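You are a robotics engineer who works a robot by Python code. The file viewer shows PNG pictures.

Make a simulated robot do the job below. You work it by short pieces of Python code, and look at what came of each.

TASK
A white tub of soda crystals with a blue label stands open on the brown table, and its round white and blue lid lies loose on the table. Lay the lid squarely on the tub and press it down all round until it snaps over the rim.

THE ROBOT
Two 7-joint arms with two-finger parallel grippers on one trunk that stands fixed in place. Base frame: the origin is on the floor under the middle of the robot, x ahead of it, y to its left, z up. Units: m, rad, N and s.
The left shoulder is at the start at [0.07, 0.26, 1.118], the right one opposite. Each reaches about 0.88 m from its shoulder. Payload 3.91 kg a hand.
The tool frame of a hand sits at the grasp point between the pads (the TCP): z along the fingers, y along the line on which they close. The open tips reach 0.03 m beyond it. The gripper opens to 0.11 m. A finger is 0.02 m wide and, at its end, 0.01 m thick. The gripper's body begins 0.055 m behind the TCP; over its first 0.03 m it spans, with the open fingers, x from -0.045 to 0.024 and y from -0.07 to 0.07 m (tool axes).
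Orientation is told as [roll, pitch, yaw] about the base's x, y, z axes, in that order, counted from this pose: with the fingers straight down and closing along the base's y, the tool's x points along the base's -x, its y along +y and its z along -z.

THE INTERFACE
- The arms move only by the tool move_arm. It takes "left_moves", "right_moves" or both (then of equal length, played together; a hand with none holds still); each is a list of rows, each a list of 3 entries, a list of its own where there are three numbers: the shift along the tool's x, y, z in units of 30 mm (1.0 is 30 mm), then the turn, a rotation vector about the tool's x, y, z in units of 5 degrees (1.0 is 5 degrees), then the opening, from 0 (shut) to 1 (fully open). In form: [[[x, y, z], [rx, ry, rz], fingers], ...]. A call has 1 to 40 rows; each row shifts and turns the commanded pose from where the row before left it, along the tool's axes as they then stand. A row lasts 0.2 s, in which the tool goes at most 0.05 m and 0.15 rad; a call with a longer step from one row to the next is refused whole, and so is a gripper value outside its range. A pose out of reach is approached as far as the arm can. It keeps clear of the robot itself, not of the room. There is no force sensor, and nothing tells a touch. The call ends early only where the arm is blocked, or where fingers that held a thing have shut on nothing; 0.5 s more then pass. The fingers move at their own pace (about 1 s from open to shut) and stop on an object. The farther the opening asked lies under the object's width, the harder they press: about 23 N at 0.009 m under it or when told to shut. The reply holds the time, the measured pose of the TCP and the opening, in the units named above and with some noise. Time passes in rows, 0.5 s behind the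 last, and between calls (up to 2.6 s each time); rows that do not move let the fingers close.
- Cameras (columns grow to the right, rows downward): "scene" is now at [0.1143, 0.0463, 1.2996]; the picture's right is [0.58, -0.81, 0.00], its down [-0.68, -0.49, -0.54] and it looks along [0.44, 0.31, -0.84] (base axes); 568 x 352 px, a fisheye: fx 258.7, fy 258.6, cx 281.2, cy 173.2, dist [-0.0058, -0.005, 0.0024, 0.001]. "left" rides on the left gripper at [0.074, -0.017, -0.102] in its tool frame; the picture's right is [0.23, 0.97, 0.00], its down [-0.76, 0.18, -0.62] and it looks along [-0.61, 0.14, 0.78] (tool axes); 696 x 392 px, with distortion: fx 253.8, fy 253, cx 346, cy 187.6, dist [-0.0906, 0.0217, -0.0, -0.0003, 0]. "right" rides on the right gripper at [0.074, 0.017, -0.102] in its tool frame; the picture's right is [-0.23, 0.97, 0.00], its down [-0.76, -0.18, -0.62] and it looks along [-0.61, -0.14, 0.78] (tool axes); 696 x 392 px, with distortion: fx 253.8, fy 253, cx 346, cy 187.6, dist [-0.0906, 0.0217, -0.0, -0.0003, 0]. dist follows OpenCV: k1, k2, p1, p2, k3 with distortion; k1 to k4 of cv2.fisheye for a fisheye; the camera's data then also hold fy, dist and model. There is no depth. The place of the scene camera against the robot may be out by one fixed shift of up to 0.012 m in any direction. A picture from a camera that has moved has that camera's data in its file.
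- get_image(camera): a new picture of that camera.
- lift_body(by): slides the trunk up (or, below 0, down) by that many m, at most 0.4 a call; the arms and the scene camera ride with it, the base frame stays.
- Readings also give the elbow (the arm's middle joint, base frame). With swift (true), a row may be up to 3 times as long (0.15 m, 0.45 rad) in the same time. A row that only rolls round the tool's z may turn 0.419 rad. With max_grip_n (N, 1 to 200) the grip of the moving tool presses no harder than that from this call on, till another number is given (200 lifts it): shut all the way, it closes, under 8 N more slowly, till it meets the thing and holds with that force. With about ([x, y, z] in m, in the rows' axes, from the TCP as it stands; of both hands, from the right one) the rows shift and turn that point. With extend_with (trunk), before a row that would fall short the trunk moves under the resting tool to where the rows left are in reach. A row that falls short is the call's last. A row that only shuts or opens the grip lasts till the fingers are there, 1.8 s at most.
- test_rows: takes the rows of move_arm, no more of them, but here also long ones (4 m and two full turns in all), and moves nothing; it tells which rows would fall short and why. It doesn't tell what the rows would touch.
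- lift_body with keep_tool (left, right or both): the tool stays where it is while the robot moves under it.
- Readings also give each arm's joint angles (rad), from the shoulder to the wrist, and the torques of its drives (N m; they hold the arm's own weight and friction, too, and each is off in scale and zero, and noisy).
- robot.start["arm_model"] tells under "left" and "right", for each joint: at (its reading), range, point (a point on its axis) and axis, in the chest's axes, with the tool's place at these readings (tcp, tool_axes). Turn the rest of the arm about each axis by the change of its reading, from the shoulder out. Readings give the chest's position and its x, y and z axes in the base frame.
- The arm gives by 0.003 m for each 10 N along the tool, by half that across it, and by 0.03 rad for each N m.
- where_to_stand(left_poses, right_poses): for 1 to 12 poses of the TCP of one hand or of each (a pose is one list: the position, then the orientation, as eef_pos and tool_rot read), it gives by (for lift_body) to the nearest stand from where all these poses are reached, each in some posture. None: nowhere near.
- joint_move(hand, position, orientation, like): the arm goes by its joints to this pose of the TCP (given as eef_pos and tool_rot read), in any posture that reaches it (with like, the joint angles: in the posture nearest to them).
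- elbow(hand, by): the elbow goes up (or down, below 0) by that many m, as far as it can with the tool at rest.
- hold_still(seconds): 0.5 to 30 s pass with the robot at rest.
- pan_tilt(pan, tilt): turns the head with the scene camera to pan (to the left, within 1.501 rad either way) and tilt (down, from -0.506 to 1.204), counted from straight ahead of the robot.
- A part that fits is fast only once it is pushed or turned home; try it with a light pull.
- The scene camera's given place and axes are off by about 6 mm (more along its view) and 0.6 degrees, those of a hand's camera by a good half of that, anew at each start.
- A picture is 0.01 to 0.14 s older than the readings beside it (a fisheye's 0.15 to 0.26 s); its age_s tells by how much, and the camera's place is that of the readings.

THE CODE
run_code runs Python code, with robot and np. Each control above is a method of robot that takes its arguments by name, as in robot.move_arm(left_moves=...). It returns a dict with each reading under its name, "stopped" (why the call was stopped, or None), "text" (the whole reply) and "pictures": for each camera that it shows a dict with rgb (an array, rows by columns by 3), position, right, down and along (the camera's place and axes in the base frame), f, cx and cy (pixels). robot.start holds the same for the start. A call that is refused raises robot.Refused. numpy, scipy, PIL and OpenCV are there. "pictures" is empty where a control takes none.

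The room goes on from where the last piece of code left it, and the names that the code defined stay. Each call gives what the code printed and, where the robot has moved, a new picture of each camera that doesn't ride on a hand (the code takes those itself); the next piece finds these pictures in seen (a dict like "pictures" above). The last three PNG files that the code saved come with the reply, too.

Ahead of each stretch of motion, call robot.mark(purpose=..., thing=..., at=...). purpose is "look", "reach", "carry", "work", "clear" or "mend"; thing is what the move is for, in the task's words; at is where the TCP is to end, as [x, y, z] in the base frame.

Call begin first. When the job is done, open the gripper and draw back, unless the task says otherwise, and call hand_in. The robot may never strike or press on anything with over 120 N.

Request:
begin()

```text
The code runs in /workdir/runs/start0.
clock: 0.0
left_eef_pos: [0.4779, 0.4081, 1.0969]
left_tool_rot: [0.001, 0.0, 0.001]
left_gripper_width: 0.11
left_joint angles: [-0.422, 2.55, 0.408, 1.791, -1.082, 0.777, 2.417]
left_joint torques: [21.18, 7.2, 3.86, -4.16, 0.01, -0.07, -0.04]
left_elbow: [0.2277, 0.4608, 1.4]
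right_eef_pos: [0.3846, -0.0294, 1.0728]
right_tool_rot: [0.0, 0.0, 0.0]
right_gripper_width: 0.11
right_joint angles: [2.318, 0.126, -1.703, 2.0, -1.192, 0.653, -2.759]
right_joint torques: [15.42, 3.83, 5.88, -4.99, 0.09, 0.06, -0.02]
right_elbow: [0.3489, -0.278, 1.3709]
trunk travel left (down, up): [-0.628, 0.312]
chest position: [0.001, 0.0002, 1.1175]
chest axes: [[1.0, 0.0, -0.0002], [0.0, 1.0, -0.0002], [0.0002, 0.0002, 1.0]]
head pan, tilt: [0.623, 1.004]
at 0 s; pictures: scene
```

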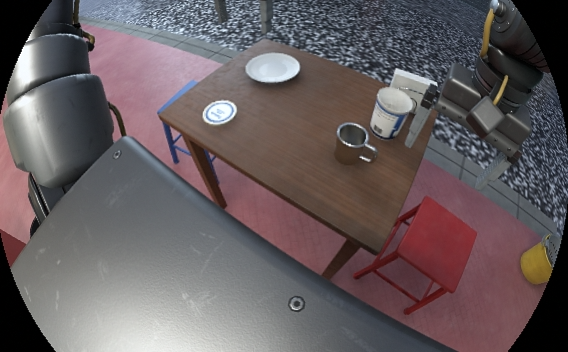

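```python
from PIL import Image
import cv2, json
print(robot.start.keys())
print({k:v for k,v in robot.start.items() if k not in ('pictures',)})
P={}
for c in ['scene','left','right']:
    r=robot.get_image(camera=c)
    p=r['pictures'][c]; P[c]=p
    print(c,{k:v for k,v in p.items() if k!='rgb'})
    im=Image.fromarray(p['rgb']); im=im.resize((im.width*2,im.height*2),Image.LANCZOS); im.save(f'{c}0.png')
```

```text
dict_keys(['stopped', 'text', 'clock', 'left_eef_pos', 'left_tool_rot', 'left_gripper_width', 'left_joint angles', 'left_joint torques', 'left_elbow', 'right_eef_pos', 'right_tool_rot', 'right_gripper_width', 'right_joint angles', 'right_joint torques', 'right_elbow', 'trunk travel left (down, up)', 'chest position', 'chest axes', 'head pan, tilt', 'pictures', 'arm_model'])
{'stopped': None, 'text': 'clock: 0.0\nleft_eef_pos: [0.4779, 0.4081, 1.0969]\nleft_tool_rot: [0.001, 0.0, 0.001]\nleft_gripper_width: 0.11\nleft_joint angles: [-0.422, 2.55, 0.408, 1.791, -1.082, 0.777, 2.417]\nleft_joint torques: [21.18, 7.2, 3.86, -4.16, 0.01, -0.07, -0.04]\nleft_elbow: [0.2277, 0.4608, 1.4]\nright_eef_pos: [0.3846, -0.0294, 1.0728]\nright_tool_rot: [0.0, 0.0, 0.0]\nright_gripper_width: 0.11\nright_joint angles: [2.318, 0.126, -1.703, 2.0, -1.192, 0.653, -2.759]\nright_joint torques: [15.42, 3.83, 5.88, -4.99, 0.09, 0.06, -0.02]\nright_elbow: [0.3489, -0.278, 1.3709]\ntrunk travel left (down, up): [-0.628, 0.312]\nchest position: [0.001, 0.0002, 1.1175]\nchest axes: [[1.0, 0.0, -0.0002], [0.0, 1.0, -0.0002], [0.0002, 0.0002, 1.0]]\nhead pan, tilt: [0.623, 1.004]', 'clock': 0.0, 'left_eef_pos': [0.4779, 0.4081, 1.0969], 'left_tool_rot': [0.001, 0.0, 0.001], 'left_gripper_width': 0.11, 'left_joint angles': [-0.422, 2.55, 0.408, 1.791, -1.082, 0.777, 2.417], 'left_joint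 torques': [21.18, 7.2, 3.86, -4.16, 0.01, -0.07, -0.04], 'left_elbow': [0.2277, 0.4608, 1.4], 'right_eef_pos': [0.3846, -0.0294, 1.0728], 'right_tool_rot': [0.0, 0.0, 0.0], 'right_gripper_width': 0.11, 'right_joint angles': [2.318, 0.126, -1.703, 2.0, -1.192, 0.653, -2.759], 'right_joint torques': [15.42, 3.83, 5.88, -4.99, 0.09, 0.06, -0.02], 'right_elbow': [0.3489, -0.278, 1.3709], 'trunk travel left (down, up)': [-0.628, 0.312], 'chest position': [0.001, 0.0002, 1.1175], 'chest axes': [[1.0, 0.0, -0.0002], [0.0, 1.0, -0.0002], [0.0002, 0.0002, 1.0]], 'head pan, tilt': [0.623, 1.004], 'arm_model': {'left': {'at': [-0.42185, 2.55045, 0.40876, 1.79071, -1.08193, 0.77737, 2.41815], 'range': [[-1.15192, 2.96706], [-0.40143, 2.56563], [-2.56563, 2.56563], [0.03491, 2.51327], [-1.46608, 1.46608], [-2.00713, 2.00713], [-3.00197, 3.00197]], 'point': [[0.0698, 0.1876, 0.0001], [0.0698, 0.26, 0.0001], [0.1084, 0.3232, 0.0861], [0.2272, 0.4606, 0.2814], [0.4367, 0.3723, 0.2255], [0.4775, 0.4083, 0.1703], [0.4775, 0.4083, 0.1153]], 'axis': [[0.0, -1.0, -0.0002], [0.9124, 0.0001, -0.4094], [-0.3399, -0.5572, -0.7576], [0.1533, 0.762, -0.6292], [-0.5342, -0.4718, -0.7015], [-0.662, 0.7495, 0.0], [-0.0001, -0.0001, 1.0]], 'slides': [False, False, False, False, False, False, False], 'tcp': [0.4775, 0.4083, -0.0197], 'tool_axes': [[-1.0, 0.0001, -0.0001], [0.0001, 1.0, 0.0001], [0.0001, 0.0001, -1.0]]}, 'right': {'at': [2.31832, 0.12531, -1.70362, 2.00085, -1.19276, 0.6524, -2.75937], 'range': [[-1.15192, 2.96706], [-0.40143, 2.56563], [-2.56563, 2.56563], [0.03491, 2.51327], [-1.46608, 1.46608], [-2.00713, 2.00713], [-3.00197, 3.00197]], 'point': [[0.0698, -0.188, 0.0001], [0.0698, -0.2603, 0.0], [0.1524, -0.2745, 0.0766], [0.3507, -0.2772, 0.2549], [0.3413, -0.0484, 0.2058], [0.385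, -0.0308, 0.1443], [0.3851, -0.0308, 0.0893]], 'axis': [[0.0, -1.0, -0.0002], [0.68, 0.0001, -0.7332], [0.7275, -0.1251, 0.6746], [-0.6618, 0.1312, 0.7381], [0.7367, 0.2963, 0.6079], [-0.3734, 0.9277, 0.0003], [0.0009, 0.0007, -1.0]], 'slides': [False, False, False, False, False, False, False], 'tcp': [0.3852, -0.0307, -0.0457], 'tool_axes': [[-1.0, -0.0005, -0.0009], [-0.0005, 1.0, 0.0007], [0.0009, 0.0007, -1.0]]}}}
scene {'position': array([0.1143, 0.0463, 1.2996]), 'right': array([ 0.5839, -0.8118,  0.    ]), 'down': array([-0.6849, -0.4926, -0.5369]), 'along': array([ 0.4359,  0.3135, -0.8436]), 'f': 258.7, 'cx': 281.2, 'cy': 173.2, 'fy': 258.6, 'dist': array([-0.0058, -0.005 ,  0.0024,  0.001 ]), 'model': 'fisheye', 'age_s': 0.186}
left {'position': array([0.4047, 0.3927, 1.1985]), 'right': array([-2.272e-01,  9.739e-01, -4.000e-04]), 'down': array([0.7625, 0.1782, 0.6219]), 'along': array([ 0.6058,  0.141 , -0.783 ]), 'f': 253.8, 'cx': 346.0, 'cy': 187.6, 'fy': 253.0, 'dist': array([-0.0906,  0.0217, -0.    , -0.0003,  0.    ]), 'model': 'radial', 'age_s': 0.115}
right {'position': array([ 0.3112, -0.0108,  1.1744]), 'right': array([0.2265, 0.974 , 0.0023]), 'down': array([ 0.7605, -0.1784,  0.6243]), 'along': array([ 0.6084, -0.1397, -0.7813]), 'f': 253.8, 'cx': 346.0, 'cy': 187.6, 'fy': 253.0, 'dist': array([-0.0906,  0.0217, -0.    , -0.0003,  0.    ]), 'model': 'radial', 'age_s': 0.096}
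at 0 s; pictures: scene0.png, left0.png, right0.png
```

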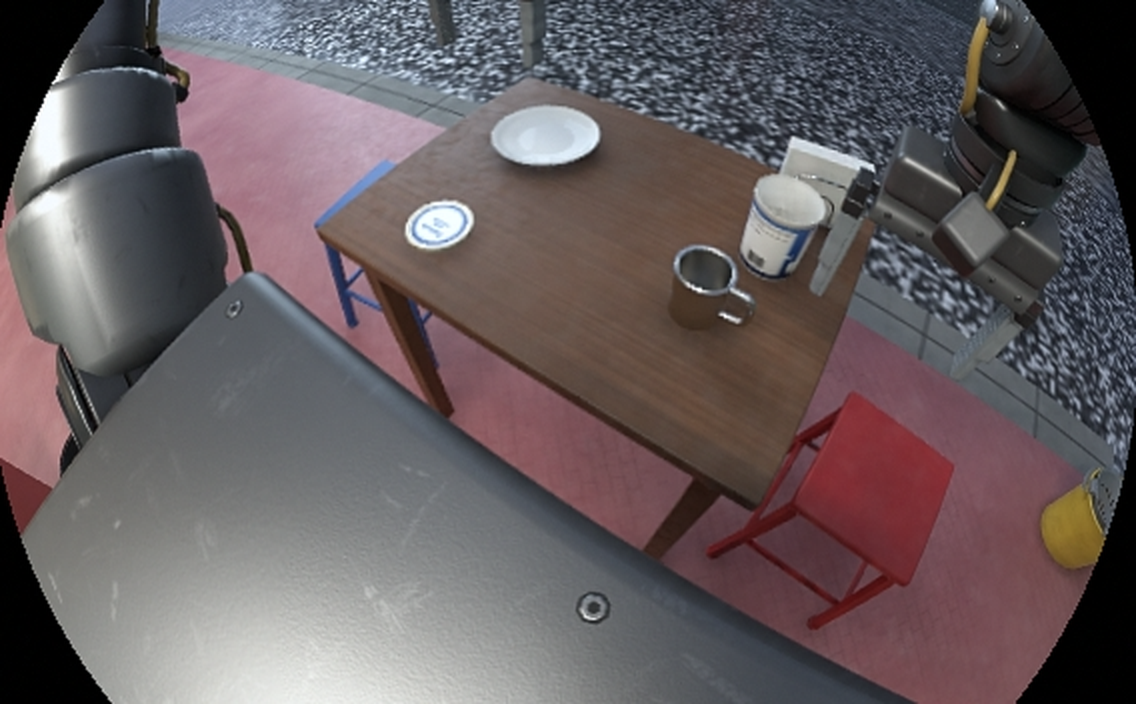

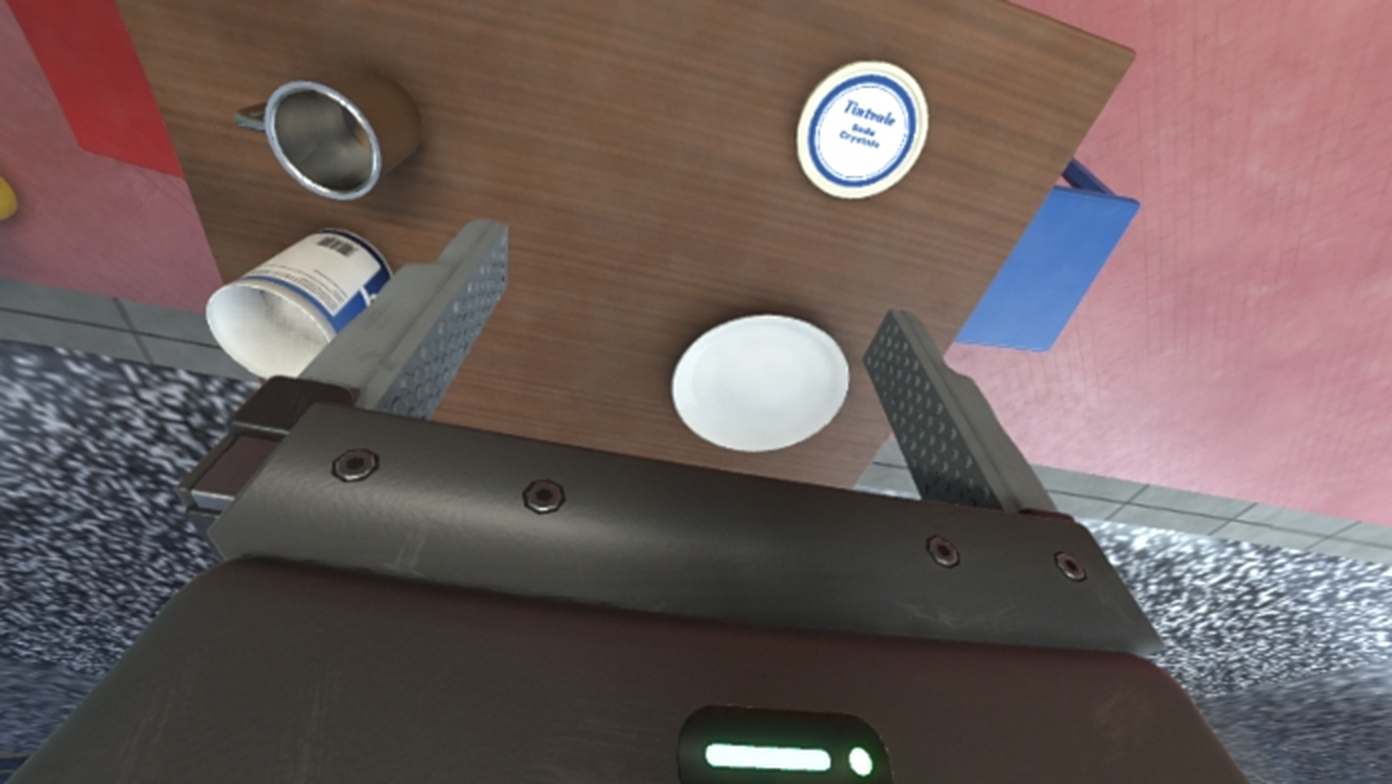

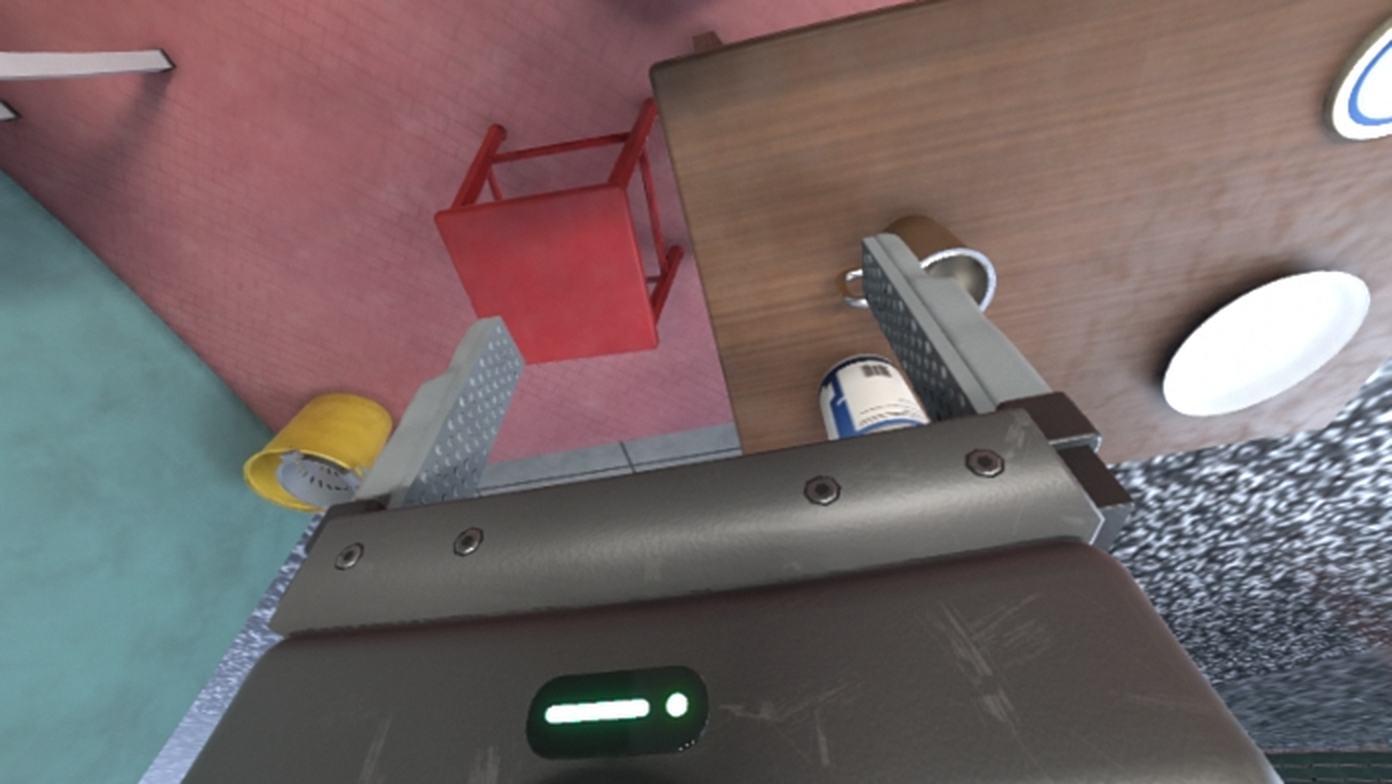

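```python
def Kmat(p): return np.array([[p['f'],0,p['cx']],[0,p['fy'],p['cy']],[0,0,1.]])
def Rm(p):
    R=np.array([p['right'],p['down'],p['along']]).T
    U,_,Vt=np.linalg.svd(R); return U@Vt
def rays(p,uv):
    uv=np.array(uv,float).reshape(-1,1,2)
    if p['model']=='fisheye': n=cv2.fisheye.undistortPoints(uv,Kmat(p),np.array(p['dist']))
    else: n=cv2.undistortPointsIter(uv,Kmat(p),np.array(p['dist']),None,None,(3,100,1e-9))
    n=n.reshape(-1,2); d=np.c_[n,np.ones(len(n))]@Rm(p).T
    return d/np.linalg.norm(d,axis=1)[:,None]
def proj(p,X):
    X=np.array(X,float).reshape(-1,3); c=(X-p['position'])@Rm(p)
    if p['model']=='fisheye': uv,_=cv2.fisheye.projectPoints(c.reshape(-1,1,3),np.zeros(3),np.zeros(3),Kmat(p),np.array(p['dist']))
    else: uv,_=cv2.projectPoints(c.reshape(-1,1,3),np.zeros(3),np.zeros(3),Kmat(p),np.array(p['dist']))
    return uv.reshape(-1,2)
def onz(p,uv,z):
    d=rays(p,uv); t=(z-p['position'][2])/d[:,2]; return p['position']+d*t[:,None]
def tri(obs):
    A=np.zeros((3,3));b=np.zeros(3)
    for p,uv in obs:
        d=rays(p,uv)[0];M=np.eye(3)-np.outer(d,d);A+=M;b+=M@p['position']
    X=np.linalg.solve(A,b)
    return X,[np.round(proj(p,X)[0]-uv,1) for p,uv in obs]
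def crop(p,box,s,name,pts=None):
    x0,y0,x1,y1=box
    im=cv2.resize(p['rgb'][y0:y1,x0:x1],None,fx=s,fy=s,interpolation=cv2.INTER_CUBIC)
    im=np.ascontiguousarray(im)
    if pts is not None:
        for u,v in pts:
            cv2.circle(im,(int(round((u-x0+.5)*s-.5)),int(round((v-y0+.5)*s-.5))),1,(255,0,0),-1)
    if name: Image.fromarray(im).save(name)
    return im
S,L,Rr=P['scene'],P['left'],P['right']
print('lid',tri([(S,(219.5,112)),(L,(431.3,64.7))]))
print('corner L',tri([(S,(158.5,115)),(L,(567,25))]))
print('corner R',tri([(S,(379,250)),(Rr,(325,34))]))
print('plate',tri([(S,(272.5,67.5)),(L,(380,191)),(Rr,(635,171))]))
crop(S,(320,55,450,175),8,'a.png');crop(L,(90,90,220,210),8,'b.png');crop(L,(385,20,480,110),10,'c.png')
```

```text
lid (array([0.46971627, 0.54973868, 0.74285758]), [array([-2.2,  0.1]), array([-3.9,  2.1])])
corner L (array([0.352878  , 0.74684472, 0.73028446]), [array([-1.9, -0.6]), array([-5.5,  1.4])])
corner R (array([ 0.34968468, -0.04763379,  0.77269339]), [array([0.4, 0.3]), array([ 0.8, -0. ])])
plate (array([0.74275636, 0.54637109, 0.75442057]), [array([-2. ,  0.6]), array([-1.8,  0.5]), array([-0.9,  1.6])])
at 0 s; pictures: a.png, b.png, c.png
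```

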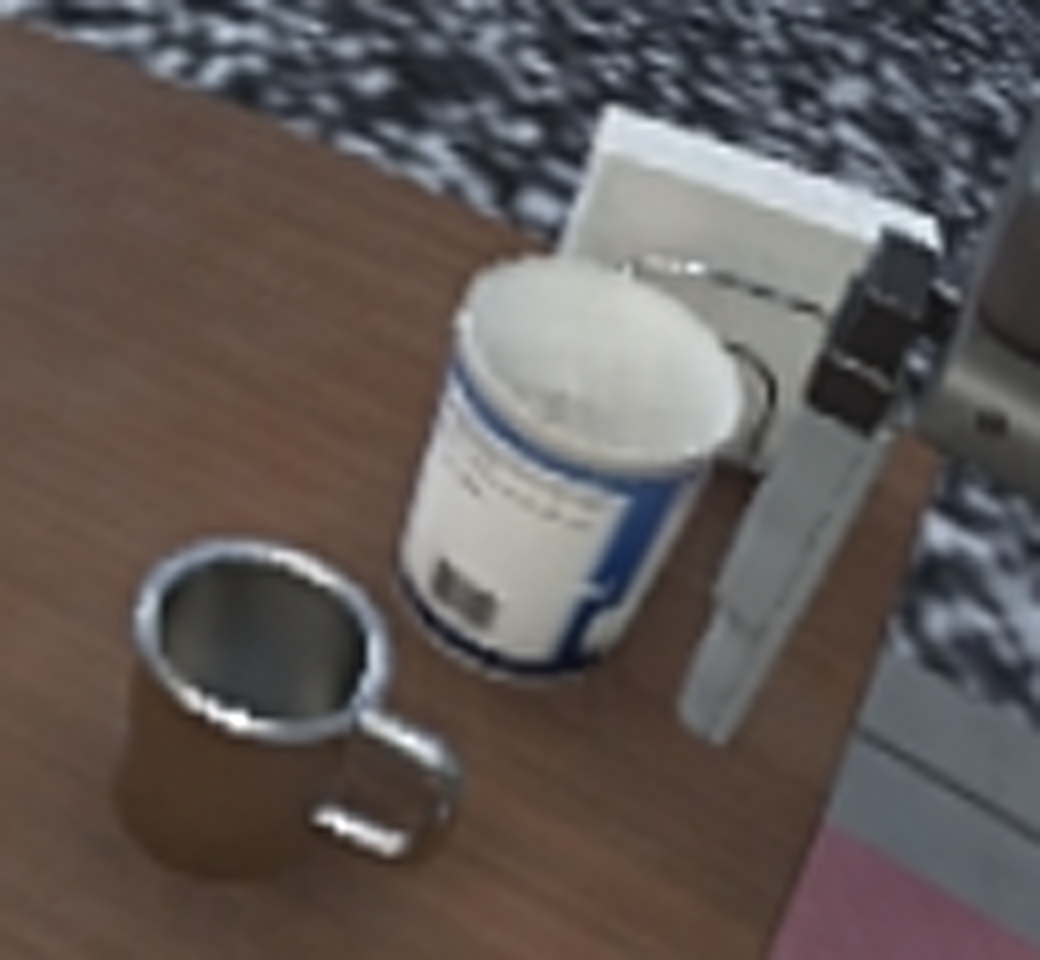

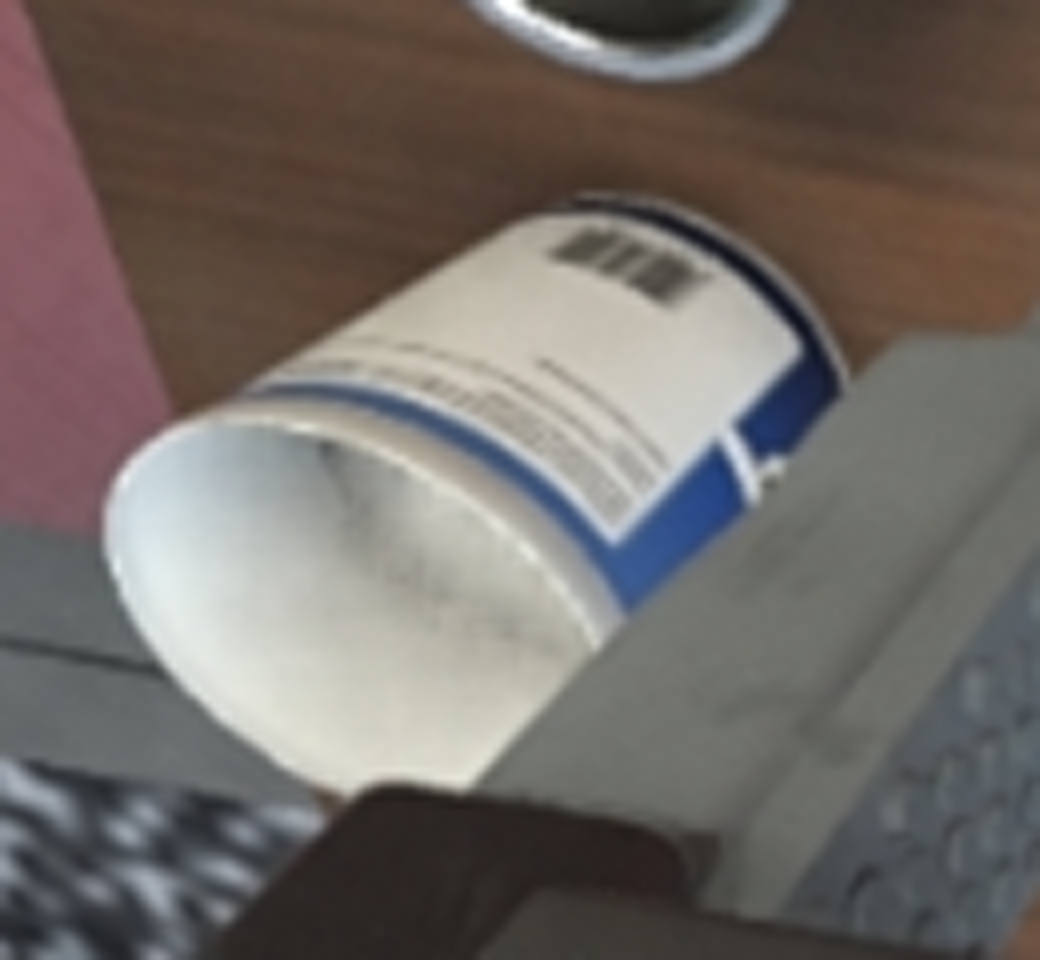

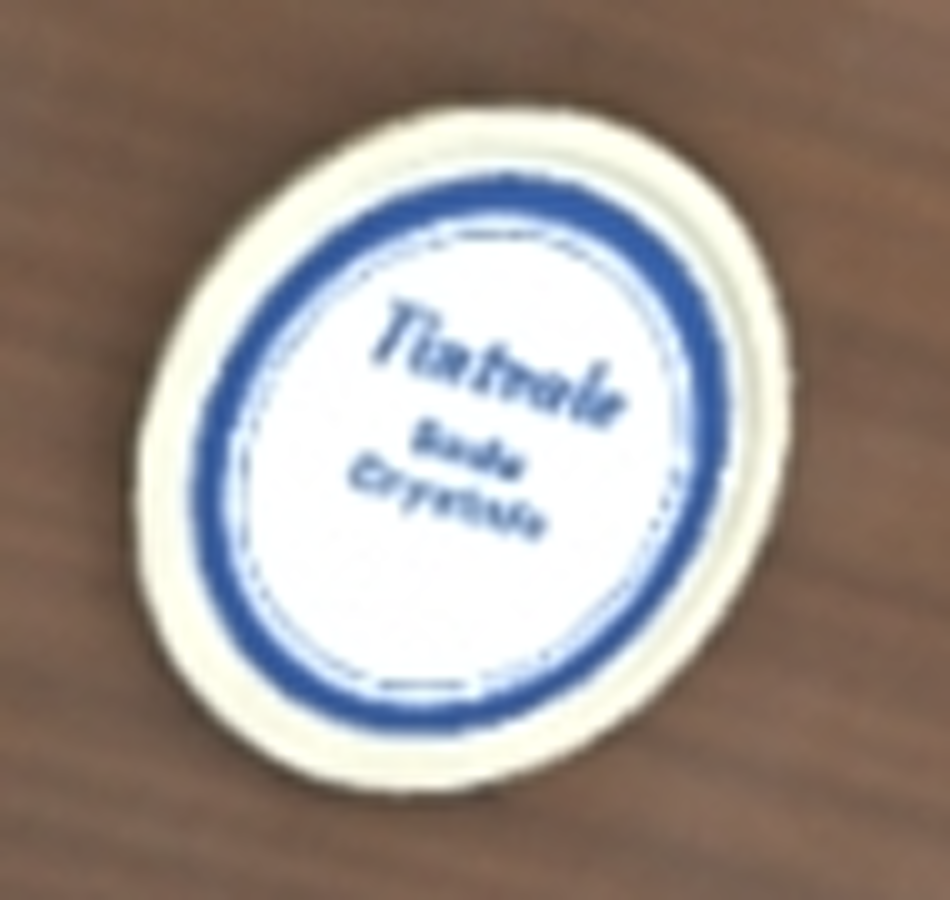

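```python
def avgpic(c,n=6):
    ps=[robot.get_image(camera=c)['pictures'][c] for _ in range(n)]
    p=dict(ps[0])
    p['rgbf']=np.mean([q['rgb'].astype(float) for q in ps],0); p['rgb']=p['rgbf'].round().astype(np.uint8)
    for k in ['position','right','down','along']: p[k]=np.mean([q[k] for q in ps],0)
    p['sd']=np.std([q['position'] for q in ps],0)
    return p
S,L,Rr=[avgpic(c) for c in ['scene','left','right']]
print(S['sd'],L['sd'],Rr['sd'],L['position'],Rr['position'])
print(robot.get_image(camera='left')['text'])
crop(Rr,(620,0,696,90),10,'a.png');crop(Rr,(400,95,520,225),8,'b.png');crop(S,(190,85,250,135),14,'c.png')
```

```text
[0. 0. 0.] [0. 0. 0.] [0.00000000e+00 1.73472348e-18 0.00000000e+00] [0.4047 0.3927 1.1985] [ 0.3112 -0.0108  1.1744]
taken
at 0 s; pictures: a.png, b.png, c.png
```

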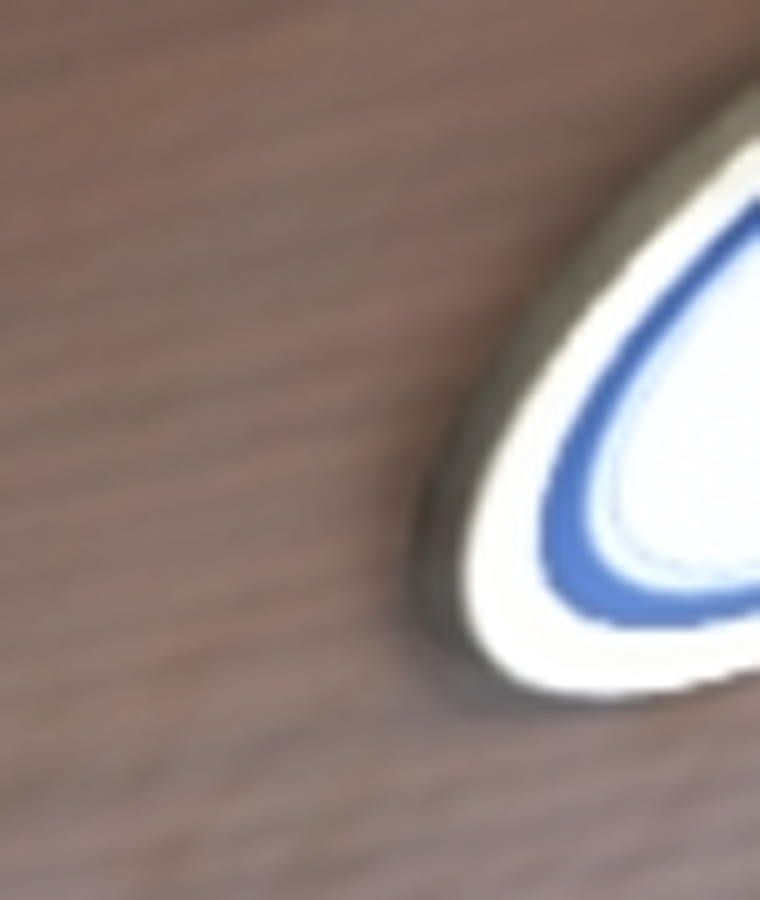

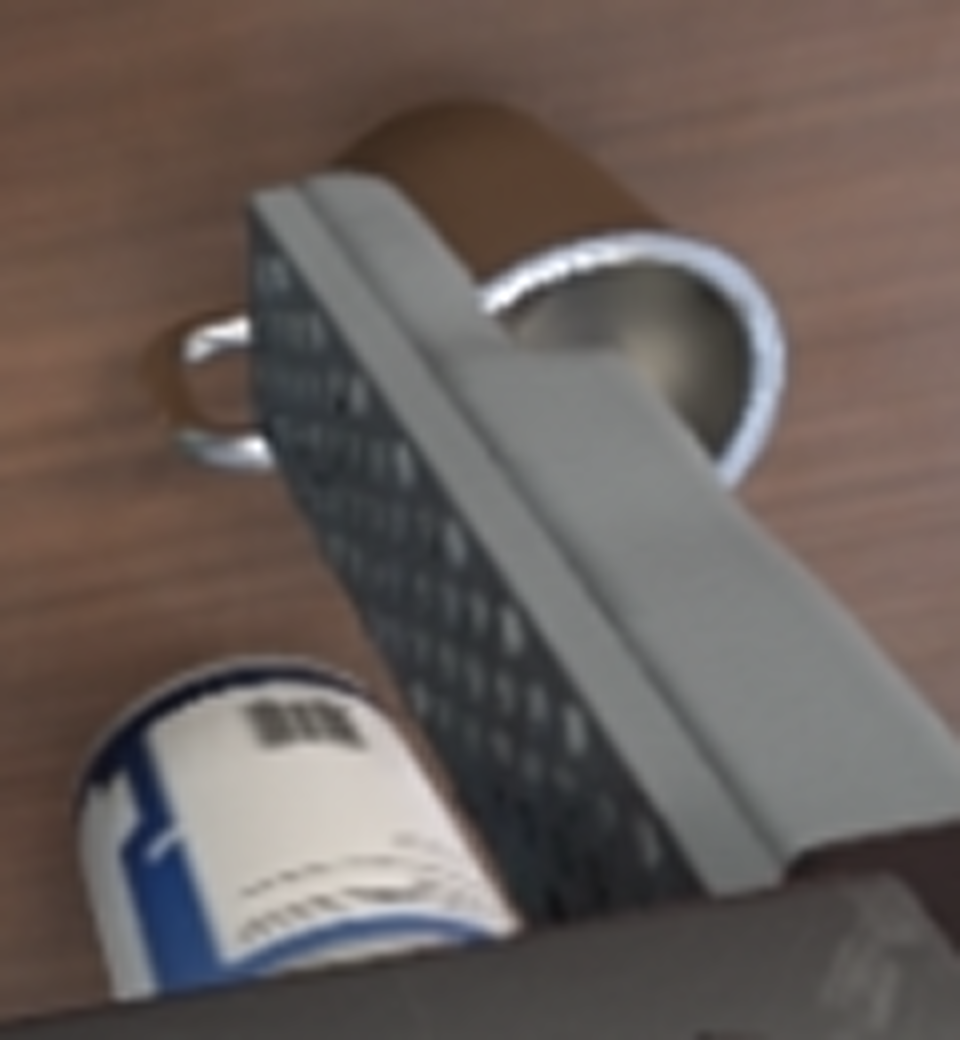

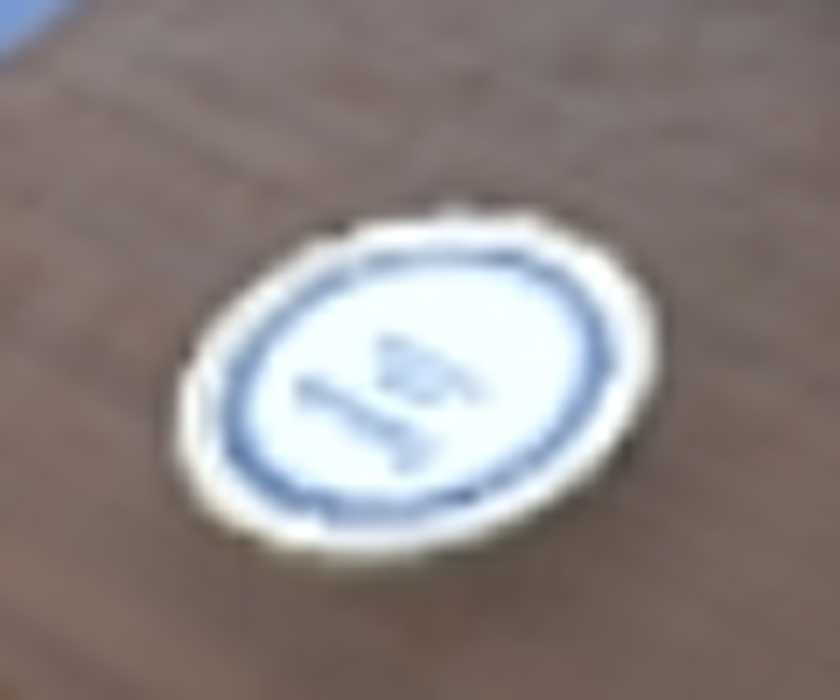

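```python
from scipy.optimize import least_squares
from scipy.spatial.transform import Rotation as Rot
from scipy.ndimage import map_coordinates, gaussian_filter1d
def contour(p,box,thr,seed,s=8,ch=None):
    x0,y0,x1,y1=box
    g=p['rgb'][y0:y1,x0:x1].astype(np.float32); g=g.mean(2) if ch is None else g[...,ch]
    g=cv2.resize(g,None,fx=s,fy=s,interpolation=cv2.INTER_LINEAR)
    cs,_=cv2.findContours((g>thr).astype(np.uint8),cv2.RETR_EXTERNAL,cv2.CHAIN_APPROX_NONE)
    c=max(cs,key=lambda c:cv2.contourArea(cv2.convexHull(c))).reshape(-1,2).astype(float)
    hull=cv2.convexHull(c.astype(np.float32))
    keep=np.array([cv2.pointPolygonTest(hull,(float(a),float(b)),True)<4 for a,b in c])
    c=c[keep]
    c=c[(c[:,0]>s)&(c[:,1]>s)&(c[:,0]<g.shape[1]-s)&(c[:,1]<g.shape[0]-s)]
    return ((c+.5)/s-.5+[x0,y0])[::s*2]
def fitc(xy):
    A=np.c_[2*xy,np.ones(len(xy))];s=np.linalg.lstsq(A,(xy**2).sum(1),rcond=None)[0]
    r=np.sqrt(s[2]+s[0]**2+s[1]**2);return s[0],s[1],r,np.std(np.linalg.norm(xy-s[:2],axis=1))
lidL=contour(L,(385,20,480,110),170,None);lidR=contour(Rr,(620,0,696,90),180,None);lidS=contour(S,(190,85,250,135),180,None)
plL=contour(L,(325,150,430,235),160,None);plR=contour(Rr,(572,125,690,215),190,None);plS=contour(S,(238,47,308,90),170,None)
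for z in [.73,.74,.75,.76,.77]:
    print(z,'lid',*[np.round(fitc(onz(p,c,z)[:,:2]),4) for p,c in [(L,lidL),(Rr,lidR),(S,lidS)]])
for z in [.74,.75,.76,.77,.78]:
    print(z,'plate',*[np.round(fitc(onz(p,c,z)[:,:2]),4) for p,c in [(L,plL),(Rr,plR),(S,plS)]])
def cp(box,s,pts): return (np.array(pts,float)+.5)/s-.5+box[:2]
tubL=cp((90,90),8,[(105,520),(120,470),(160,435),(220,415),(300,422),(380,448),(450,490),(520,550),(580,625),(120,590),(160,660),(220,725),(290,780)])
tubS=cp((320,55),8,[(458,320),(472,280),(520,258),(580,260),(650,288),(710,335),(742,395),(728,440),(690,460),(620,458),(550,425),(490,375)])
for z in [.85,.86,.87,.88,.89]:
    print(z,'tub',*[np.round(fitc(onz(p,c,z)[:,:2]),4) for p,c in [(L,tubL),(S,tubS)]])
print('barcode',tri([(L,cp((90,90),8,[(628,266)])[0]),(Rr,cp((400,95),8,[(305,724)])[0]),(S,cp((320,55),8,[(464,594)])[0])]))
```

```text
0.73 lid [4.699e-01 5.596e-01 5.720e-02 2.000e-04] [4.767e-01 5.557e-01 5.600e-02 2.000e-04] [0.4836 0.5594 0.0559 0.0007]
0.74 lid [4.685e-01 5.561e-01 5.590e-02 2.000e-04] [4.73e-01 5.43e-01 5.48e-02 2.00e-04] [0.4771 0.5504 0.0549 0.0007]
0.75 lid [4.671e-01 5.525e-01 5.470e-02 2.000e-04] [4.692e-01 5.302e-01 5.350e-02 2.000e-04] [0.4706 0.5414 0.054  0.0007]
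0.76 lid [4.657e-01 5.490e-01 5.350e-02 2.000e-04] [4.655e-01 5.175e-01 5.230e-02 2.000e-04] [0.4642 0.5324 0.053  0.0007]
0.77 lid [4.643e-01 5.454e-01 5.230e-02 2.000e-04] [4.618e-01 5.047e-01 5.100e-02 2.000e-04] [0.4577 0.5234 0.052  0.0007]
0.74 plate [7.625e-01 5.579e-01 1.037e-01 3.000e-04] [7.631e-01 5.552e-01 1.007e-01 6.000e-04] [0.7752 0.5631 0.1012 0.0009]
0.75 plate [7.547e-01 5.543e-01 1.015e-01 3.000e-04] [7.527e-01 5.422e-01 9.840e-02 6.000e-04] [0.7634 0.5539 0.0994 0.0009]
0.76 plate [7.469e-01 5.507e-01 9.920e-02 3.000e-04] [7.423e-01 5.291e-01 9.610e-02 6.000e-04] [0.7516 0.5446 0.0976 0.0009]
0.77 plate [7.391e-01 5.471e-01 9.690e-02 3.000e-04] [7.319e-01 5.161e-01 9.380e-02 6.000e-04] [0.7398 0.5354 0.0958 0.0009]
0.78 plate [7.313e-01 5.435e-01 9.470e-02 3.000e-04] [7.215e-01 5.031e-01 9.140e-02 6.000e-04] [0.728  0.5262 0.094  0.0009]
0.85 tub [0.7187 0.0857 0.0542 0.0011] [0.7413 0.0966 0.0547 0.0011]
0.86 tub [0.7097 0.0946 0.0527 0.001 ] [0.7273 0.0955 0.0535 0.001 ]
0.87 tub [0.7007 0.1034 0.0511 0.001 ] [0.7134 0.0944 0.0523 0.001 ]
0.88 tub [0.6917 0.1122 0.0496 0.001 ] [0.6994 0.0932 0.0511 0.001 ]
0.89 tub [0.6826 0.121  0.048  0.001 ] [0.6855 0.0921 0.0499 0.001 ]
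barcode (array([0.66880964, 0.10479182, 0.7665933 ]), [array([-1.9,  2.4]), array([1.2, 1. ]), array([-1.2,  2.3])])
at 0 s; pictures: none, as the robot has not moved
```

```python
R0=np.diag([-1.,1,-1])
def Rtool(rpy): return Rot.from_euler('xyz',rpy).as_matrix()@R0
def rpy_of(R): return Rot.from_matrix(R@R0.T).as_euler('xyz')
st=robot.start
for h,p,n in [('left',L,'a.png'),('right',Rr,'b.png')]:
    T=np.array(st[h+'_eef_pos']);R=Rtool(st[h+'_tool_rot'])
    print(h,'cam in tool',R.T@(p['position']-T), '\n',np.round(R.T@Rm(p),4))
    pts=[]
    for sy in(-1,1):
        for x in np.linspace(-.01,.01,9): pts.append([x,sy*.055,.03])
        for z in np.linspace(-.03,.03,25): pts+= [[.01,sy*.055,z],[-.01,sy*.055,z]]
        for y in np.linspace(.055,.065,5): pts.append([.01,sy*y,.03])
    uv=proj(p,np.array(pts)@R.T+T)
    if h=='left': a=crop(p,(180,100,270,200),8,None,uv);b=crop(p,(420,145,510,245),8,None,uv)
    else: a=crop(p,(190,145,280,245),8,None,uv);b=crop(p,(420,105,510,205),8,None,uv)
    Image.fromarray(np.hstack([a,b])).save(n)
for yaw in [0,.8,-.8,1.57,-1.57]:
    print(yaw,robot.where_to_stand(left_poses=[[.47,.55,.77,0,0,yaw],[.71,.095,.88,0,0,yaw],[.71,.095,.93,0,0,yaw]])['text'])
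print(robot.where_to_stand(left_poses=[[.76,.095,.89,0,0,0]])['text'])
print(robot.where_to_stand(right_poses=[[.71,.04,.89,0,0,0]])['text'])
```

```text
left cam in tool [ 0.07321536 -0.01522518 -0.10161528] 
 [[ 0.2262 -0.7627 -0.6059]
 [ 0.9741  0.178   0.1396]
 [ 0.0014 -0.6218  0.7832]]
right cam in tool [ 0.0734  0.0186 -0.1016] 
 [[-0.2265 -0.7606 -0.6084]
 [ 0.974  -0.1784 -0.1397]
 [-0.0023 -0.6243  0.7812]]
0 by: None
0.8 by: None
-0.8 by: None
1.57 by: None
-1.57 by: None
by: None
by: None
at 0 s; pictures: scene, a.png, b.png
```

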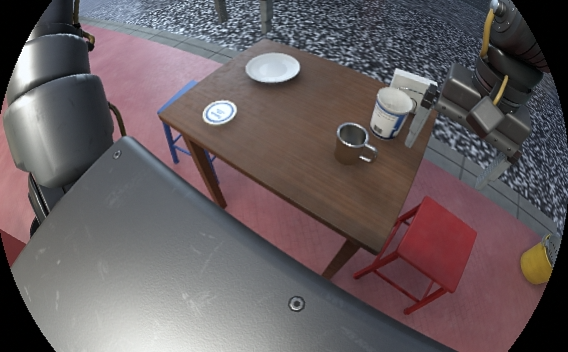

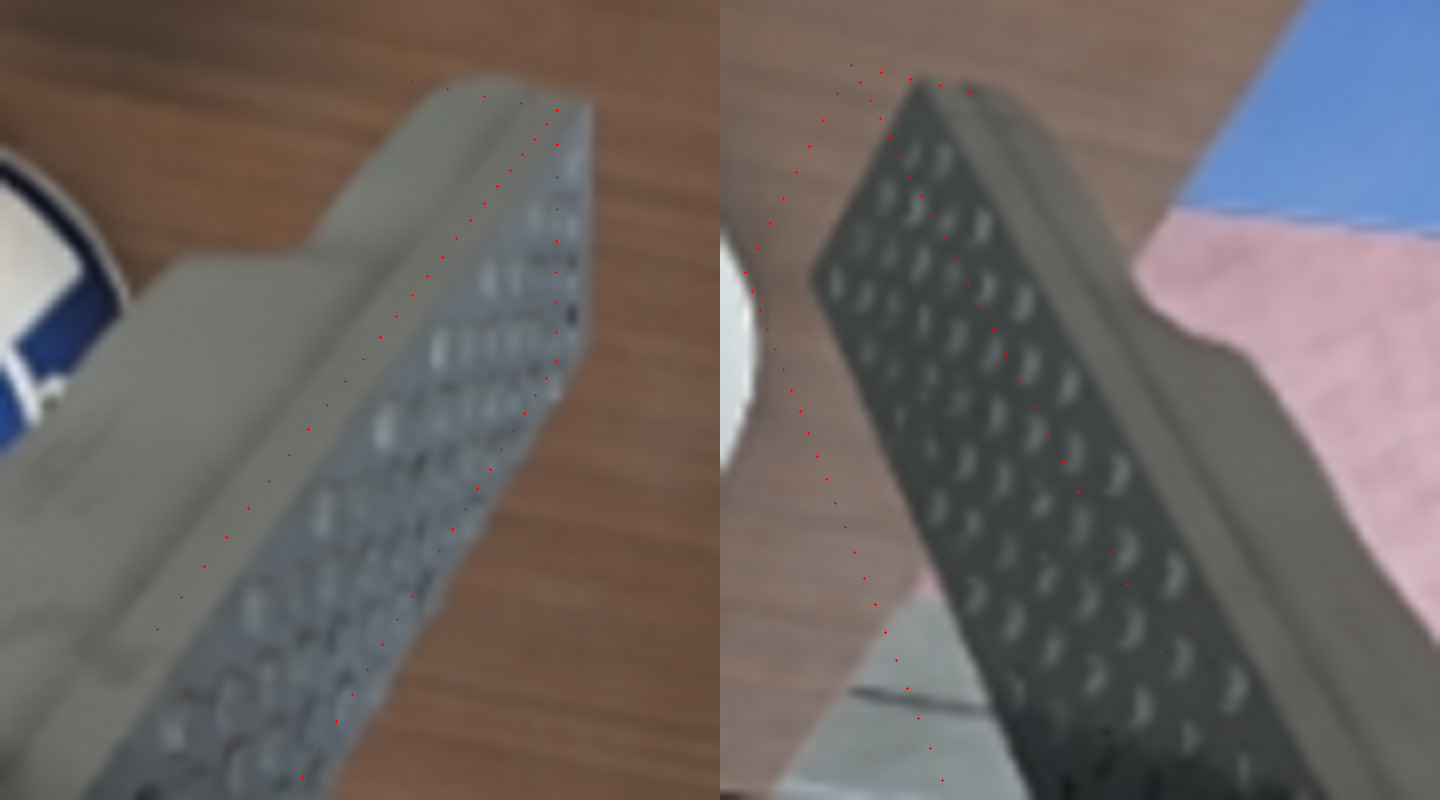

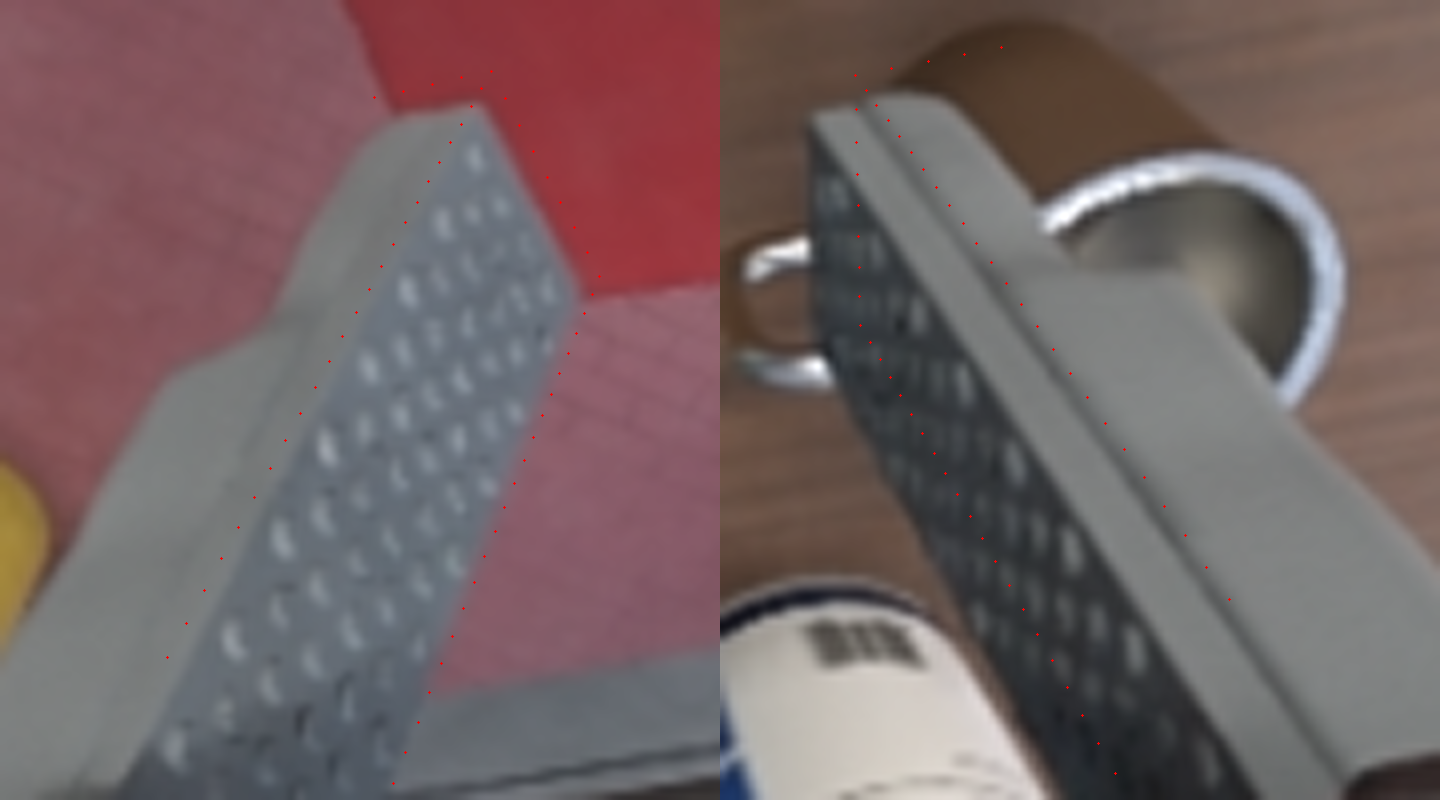

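```python
def tiles(items,name,h=14,s=12):
    ims=[]
    for p,(u,v) in items:
        u,v=int(round(u)),int(round(v))
        im=crop(p,(u-h,v-h,u+h+1,v+h+1),s,None)
        c=im.shape[0]//2
        cv2.drawMarker(im,(c,c),(255,0,0),cv2.MARKER_CROSS,10,1)
        cv2.putText(im,f'{u},{v}',(4,18),0,.6,(255,255,0),1)
        ims.append(im)
    while len(ims)%4: ims.append(np.zeros_like(ims[0]))
    Image.fromarray(np.vstack([np.hstack(ims[i:i+4]) for i in range(0,len(ims),4)])).save(name)
tiles([(L,(177,232)),(L,(272,248)),(L,(471,275)),(L,(535,283)),(Rr,(174,278)),(Rr,(234,270)),(Rr,(411,245)),(Rr,(492,231))],'a.png')
tiles([(L,(567,25)),(S,(158,115)),(S,(379,250)),(Rr,(325,34)),(L,(569,101)),(S,(158,112)),(S,(265,39)),(Rr,(217,107))],'b.png')
crop(S,(400,40,540,200),7,'c.png')
```

```text
at 0 s; pictures: a.png, b.png, c.png
```

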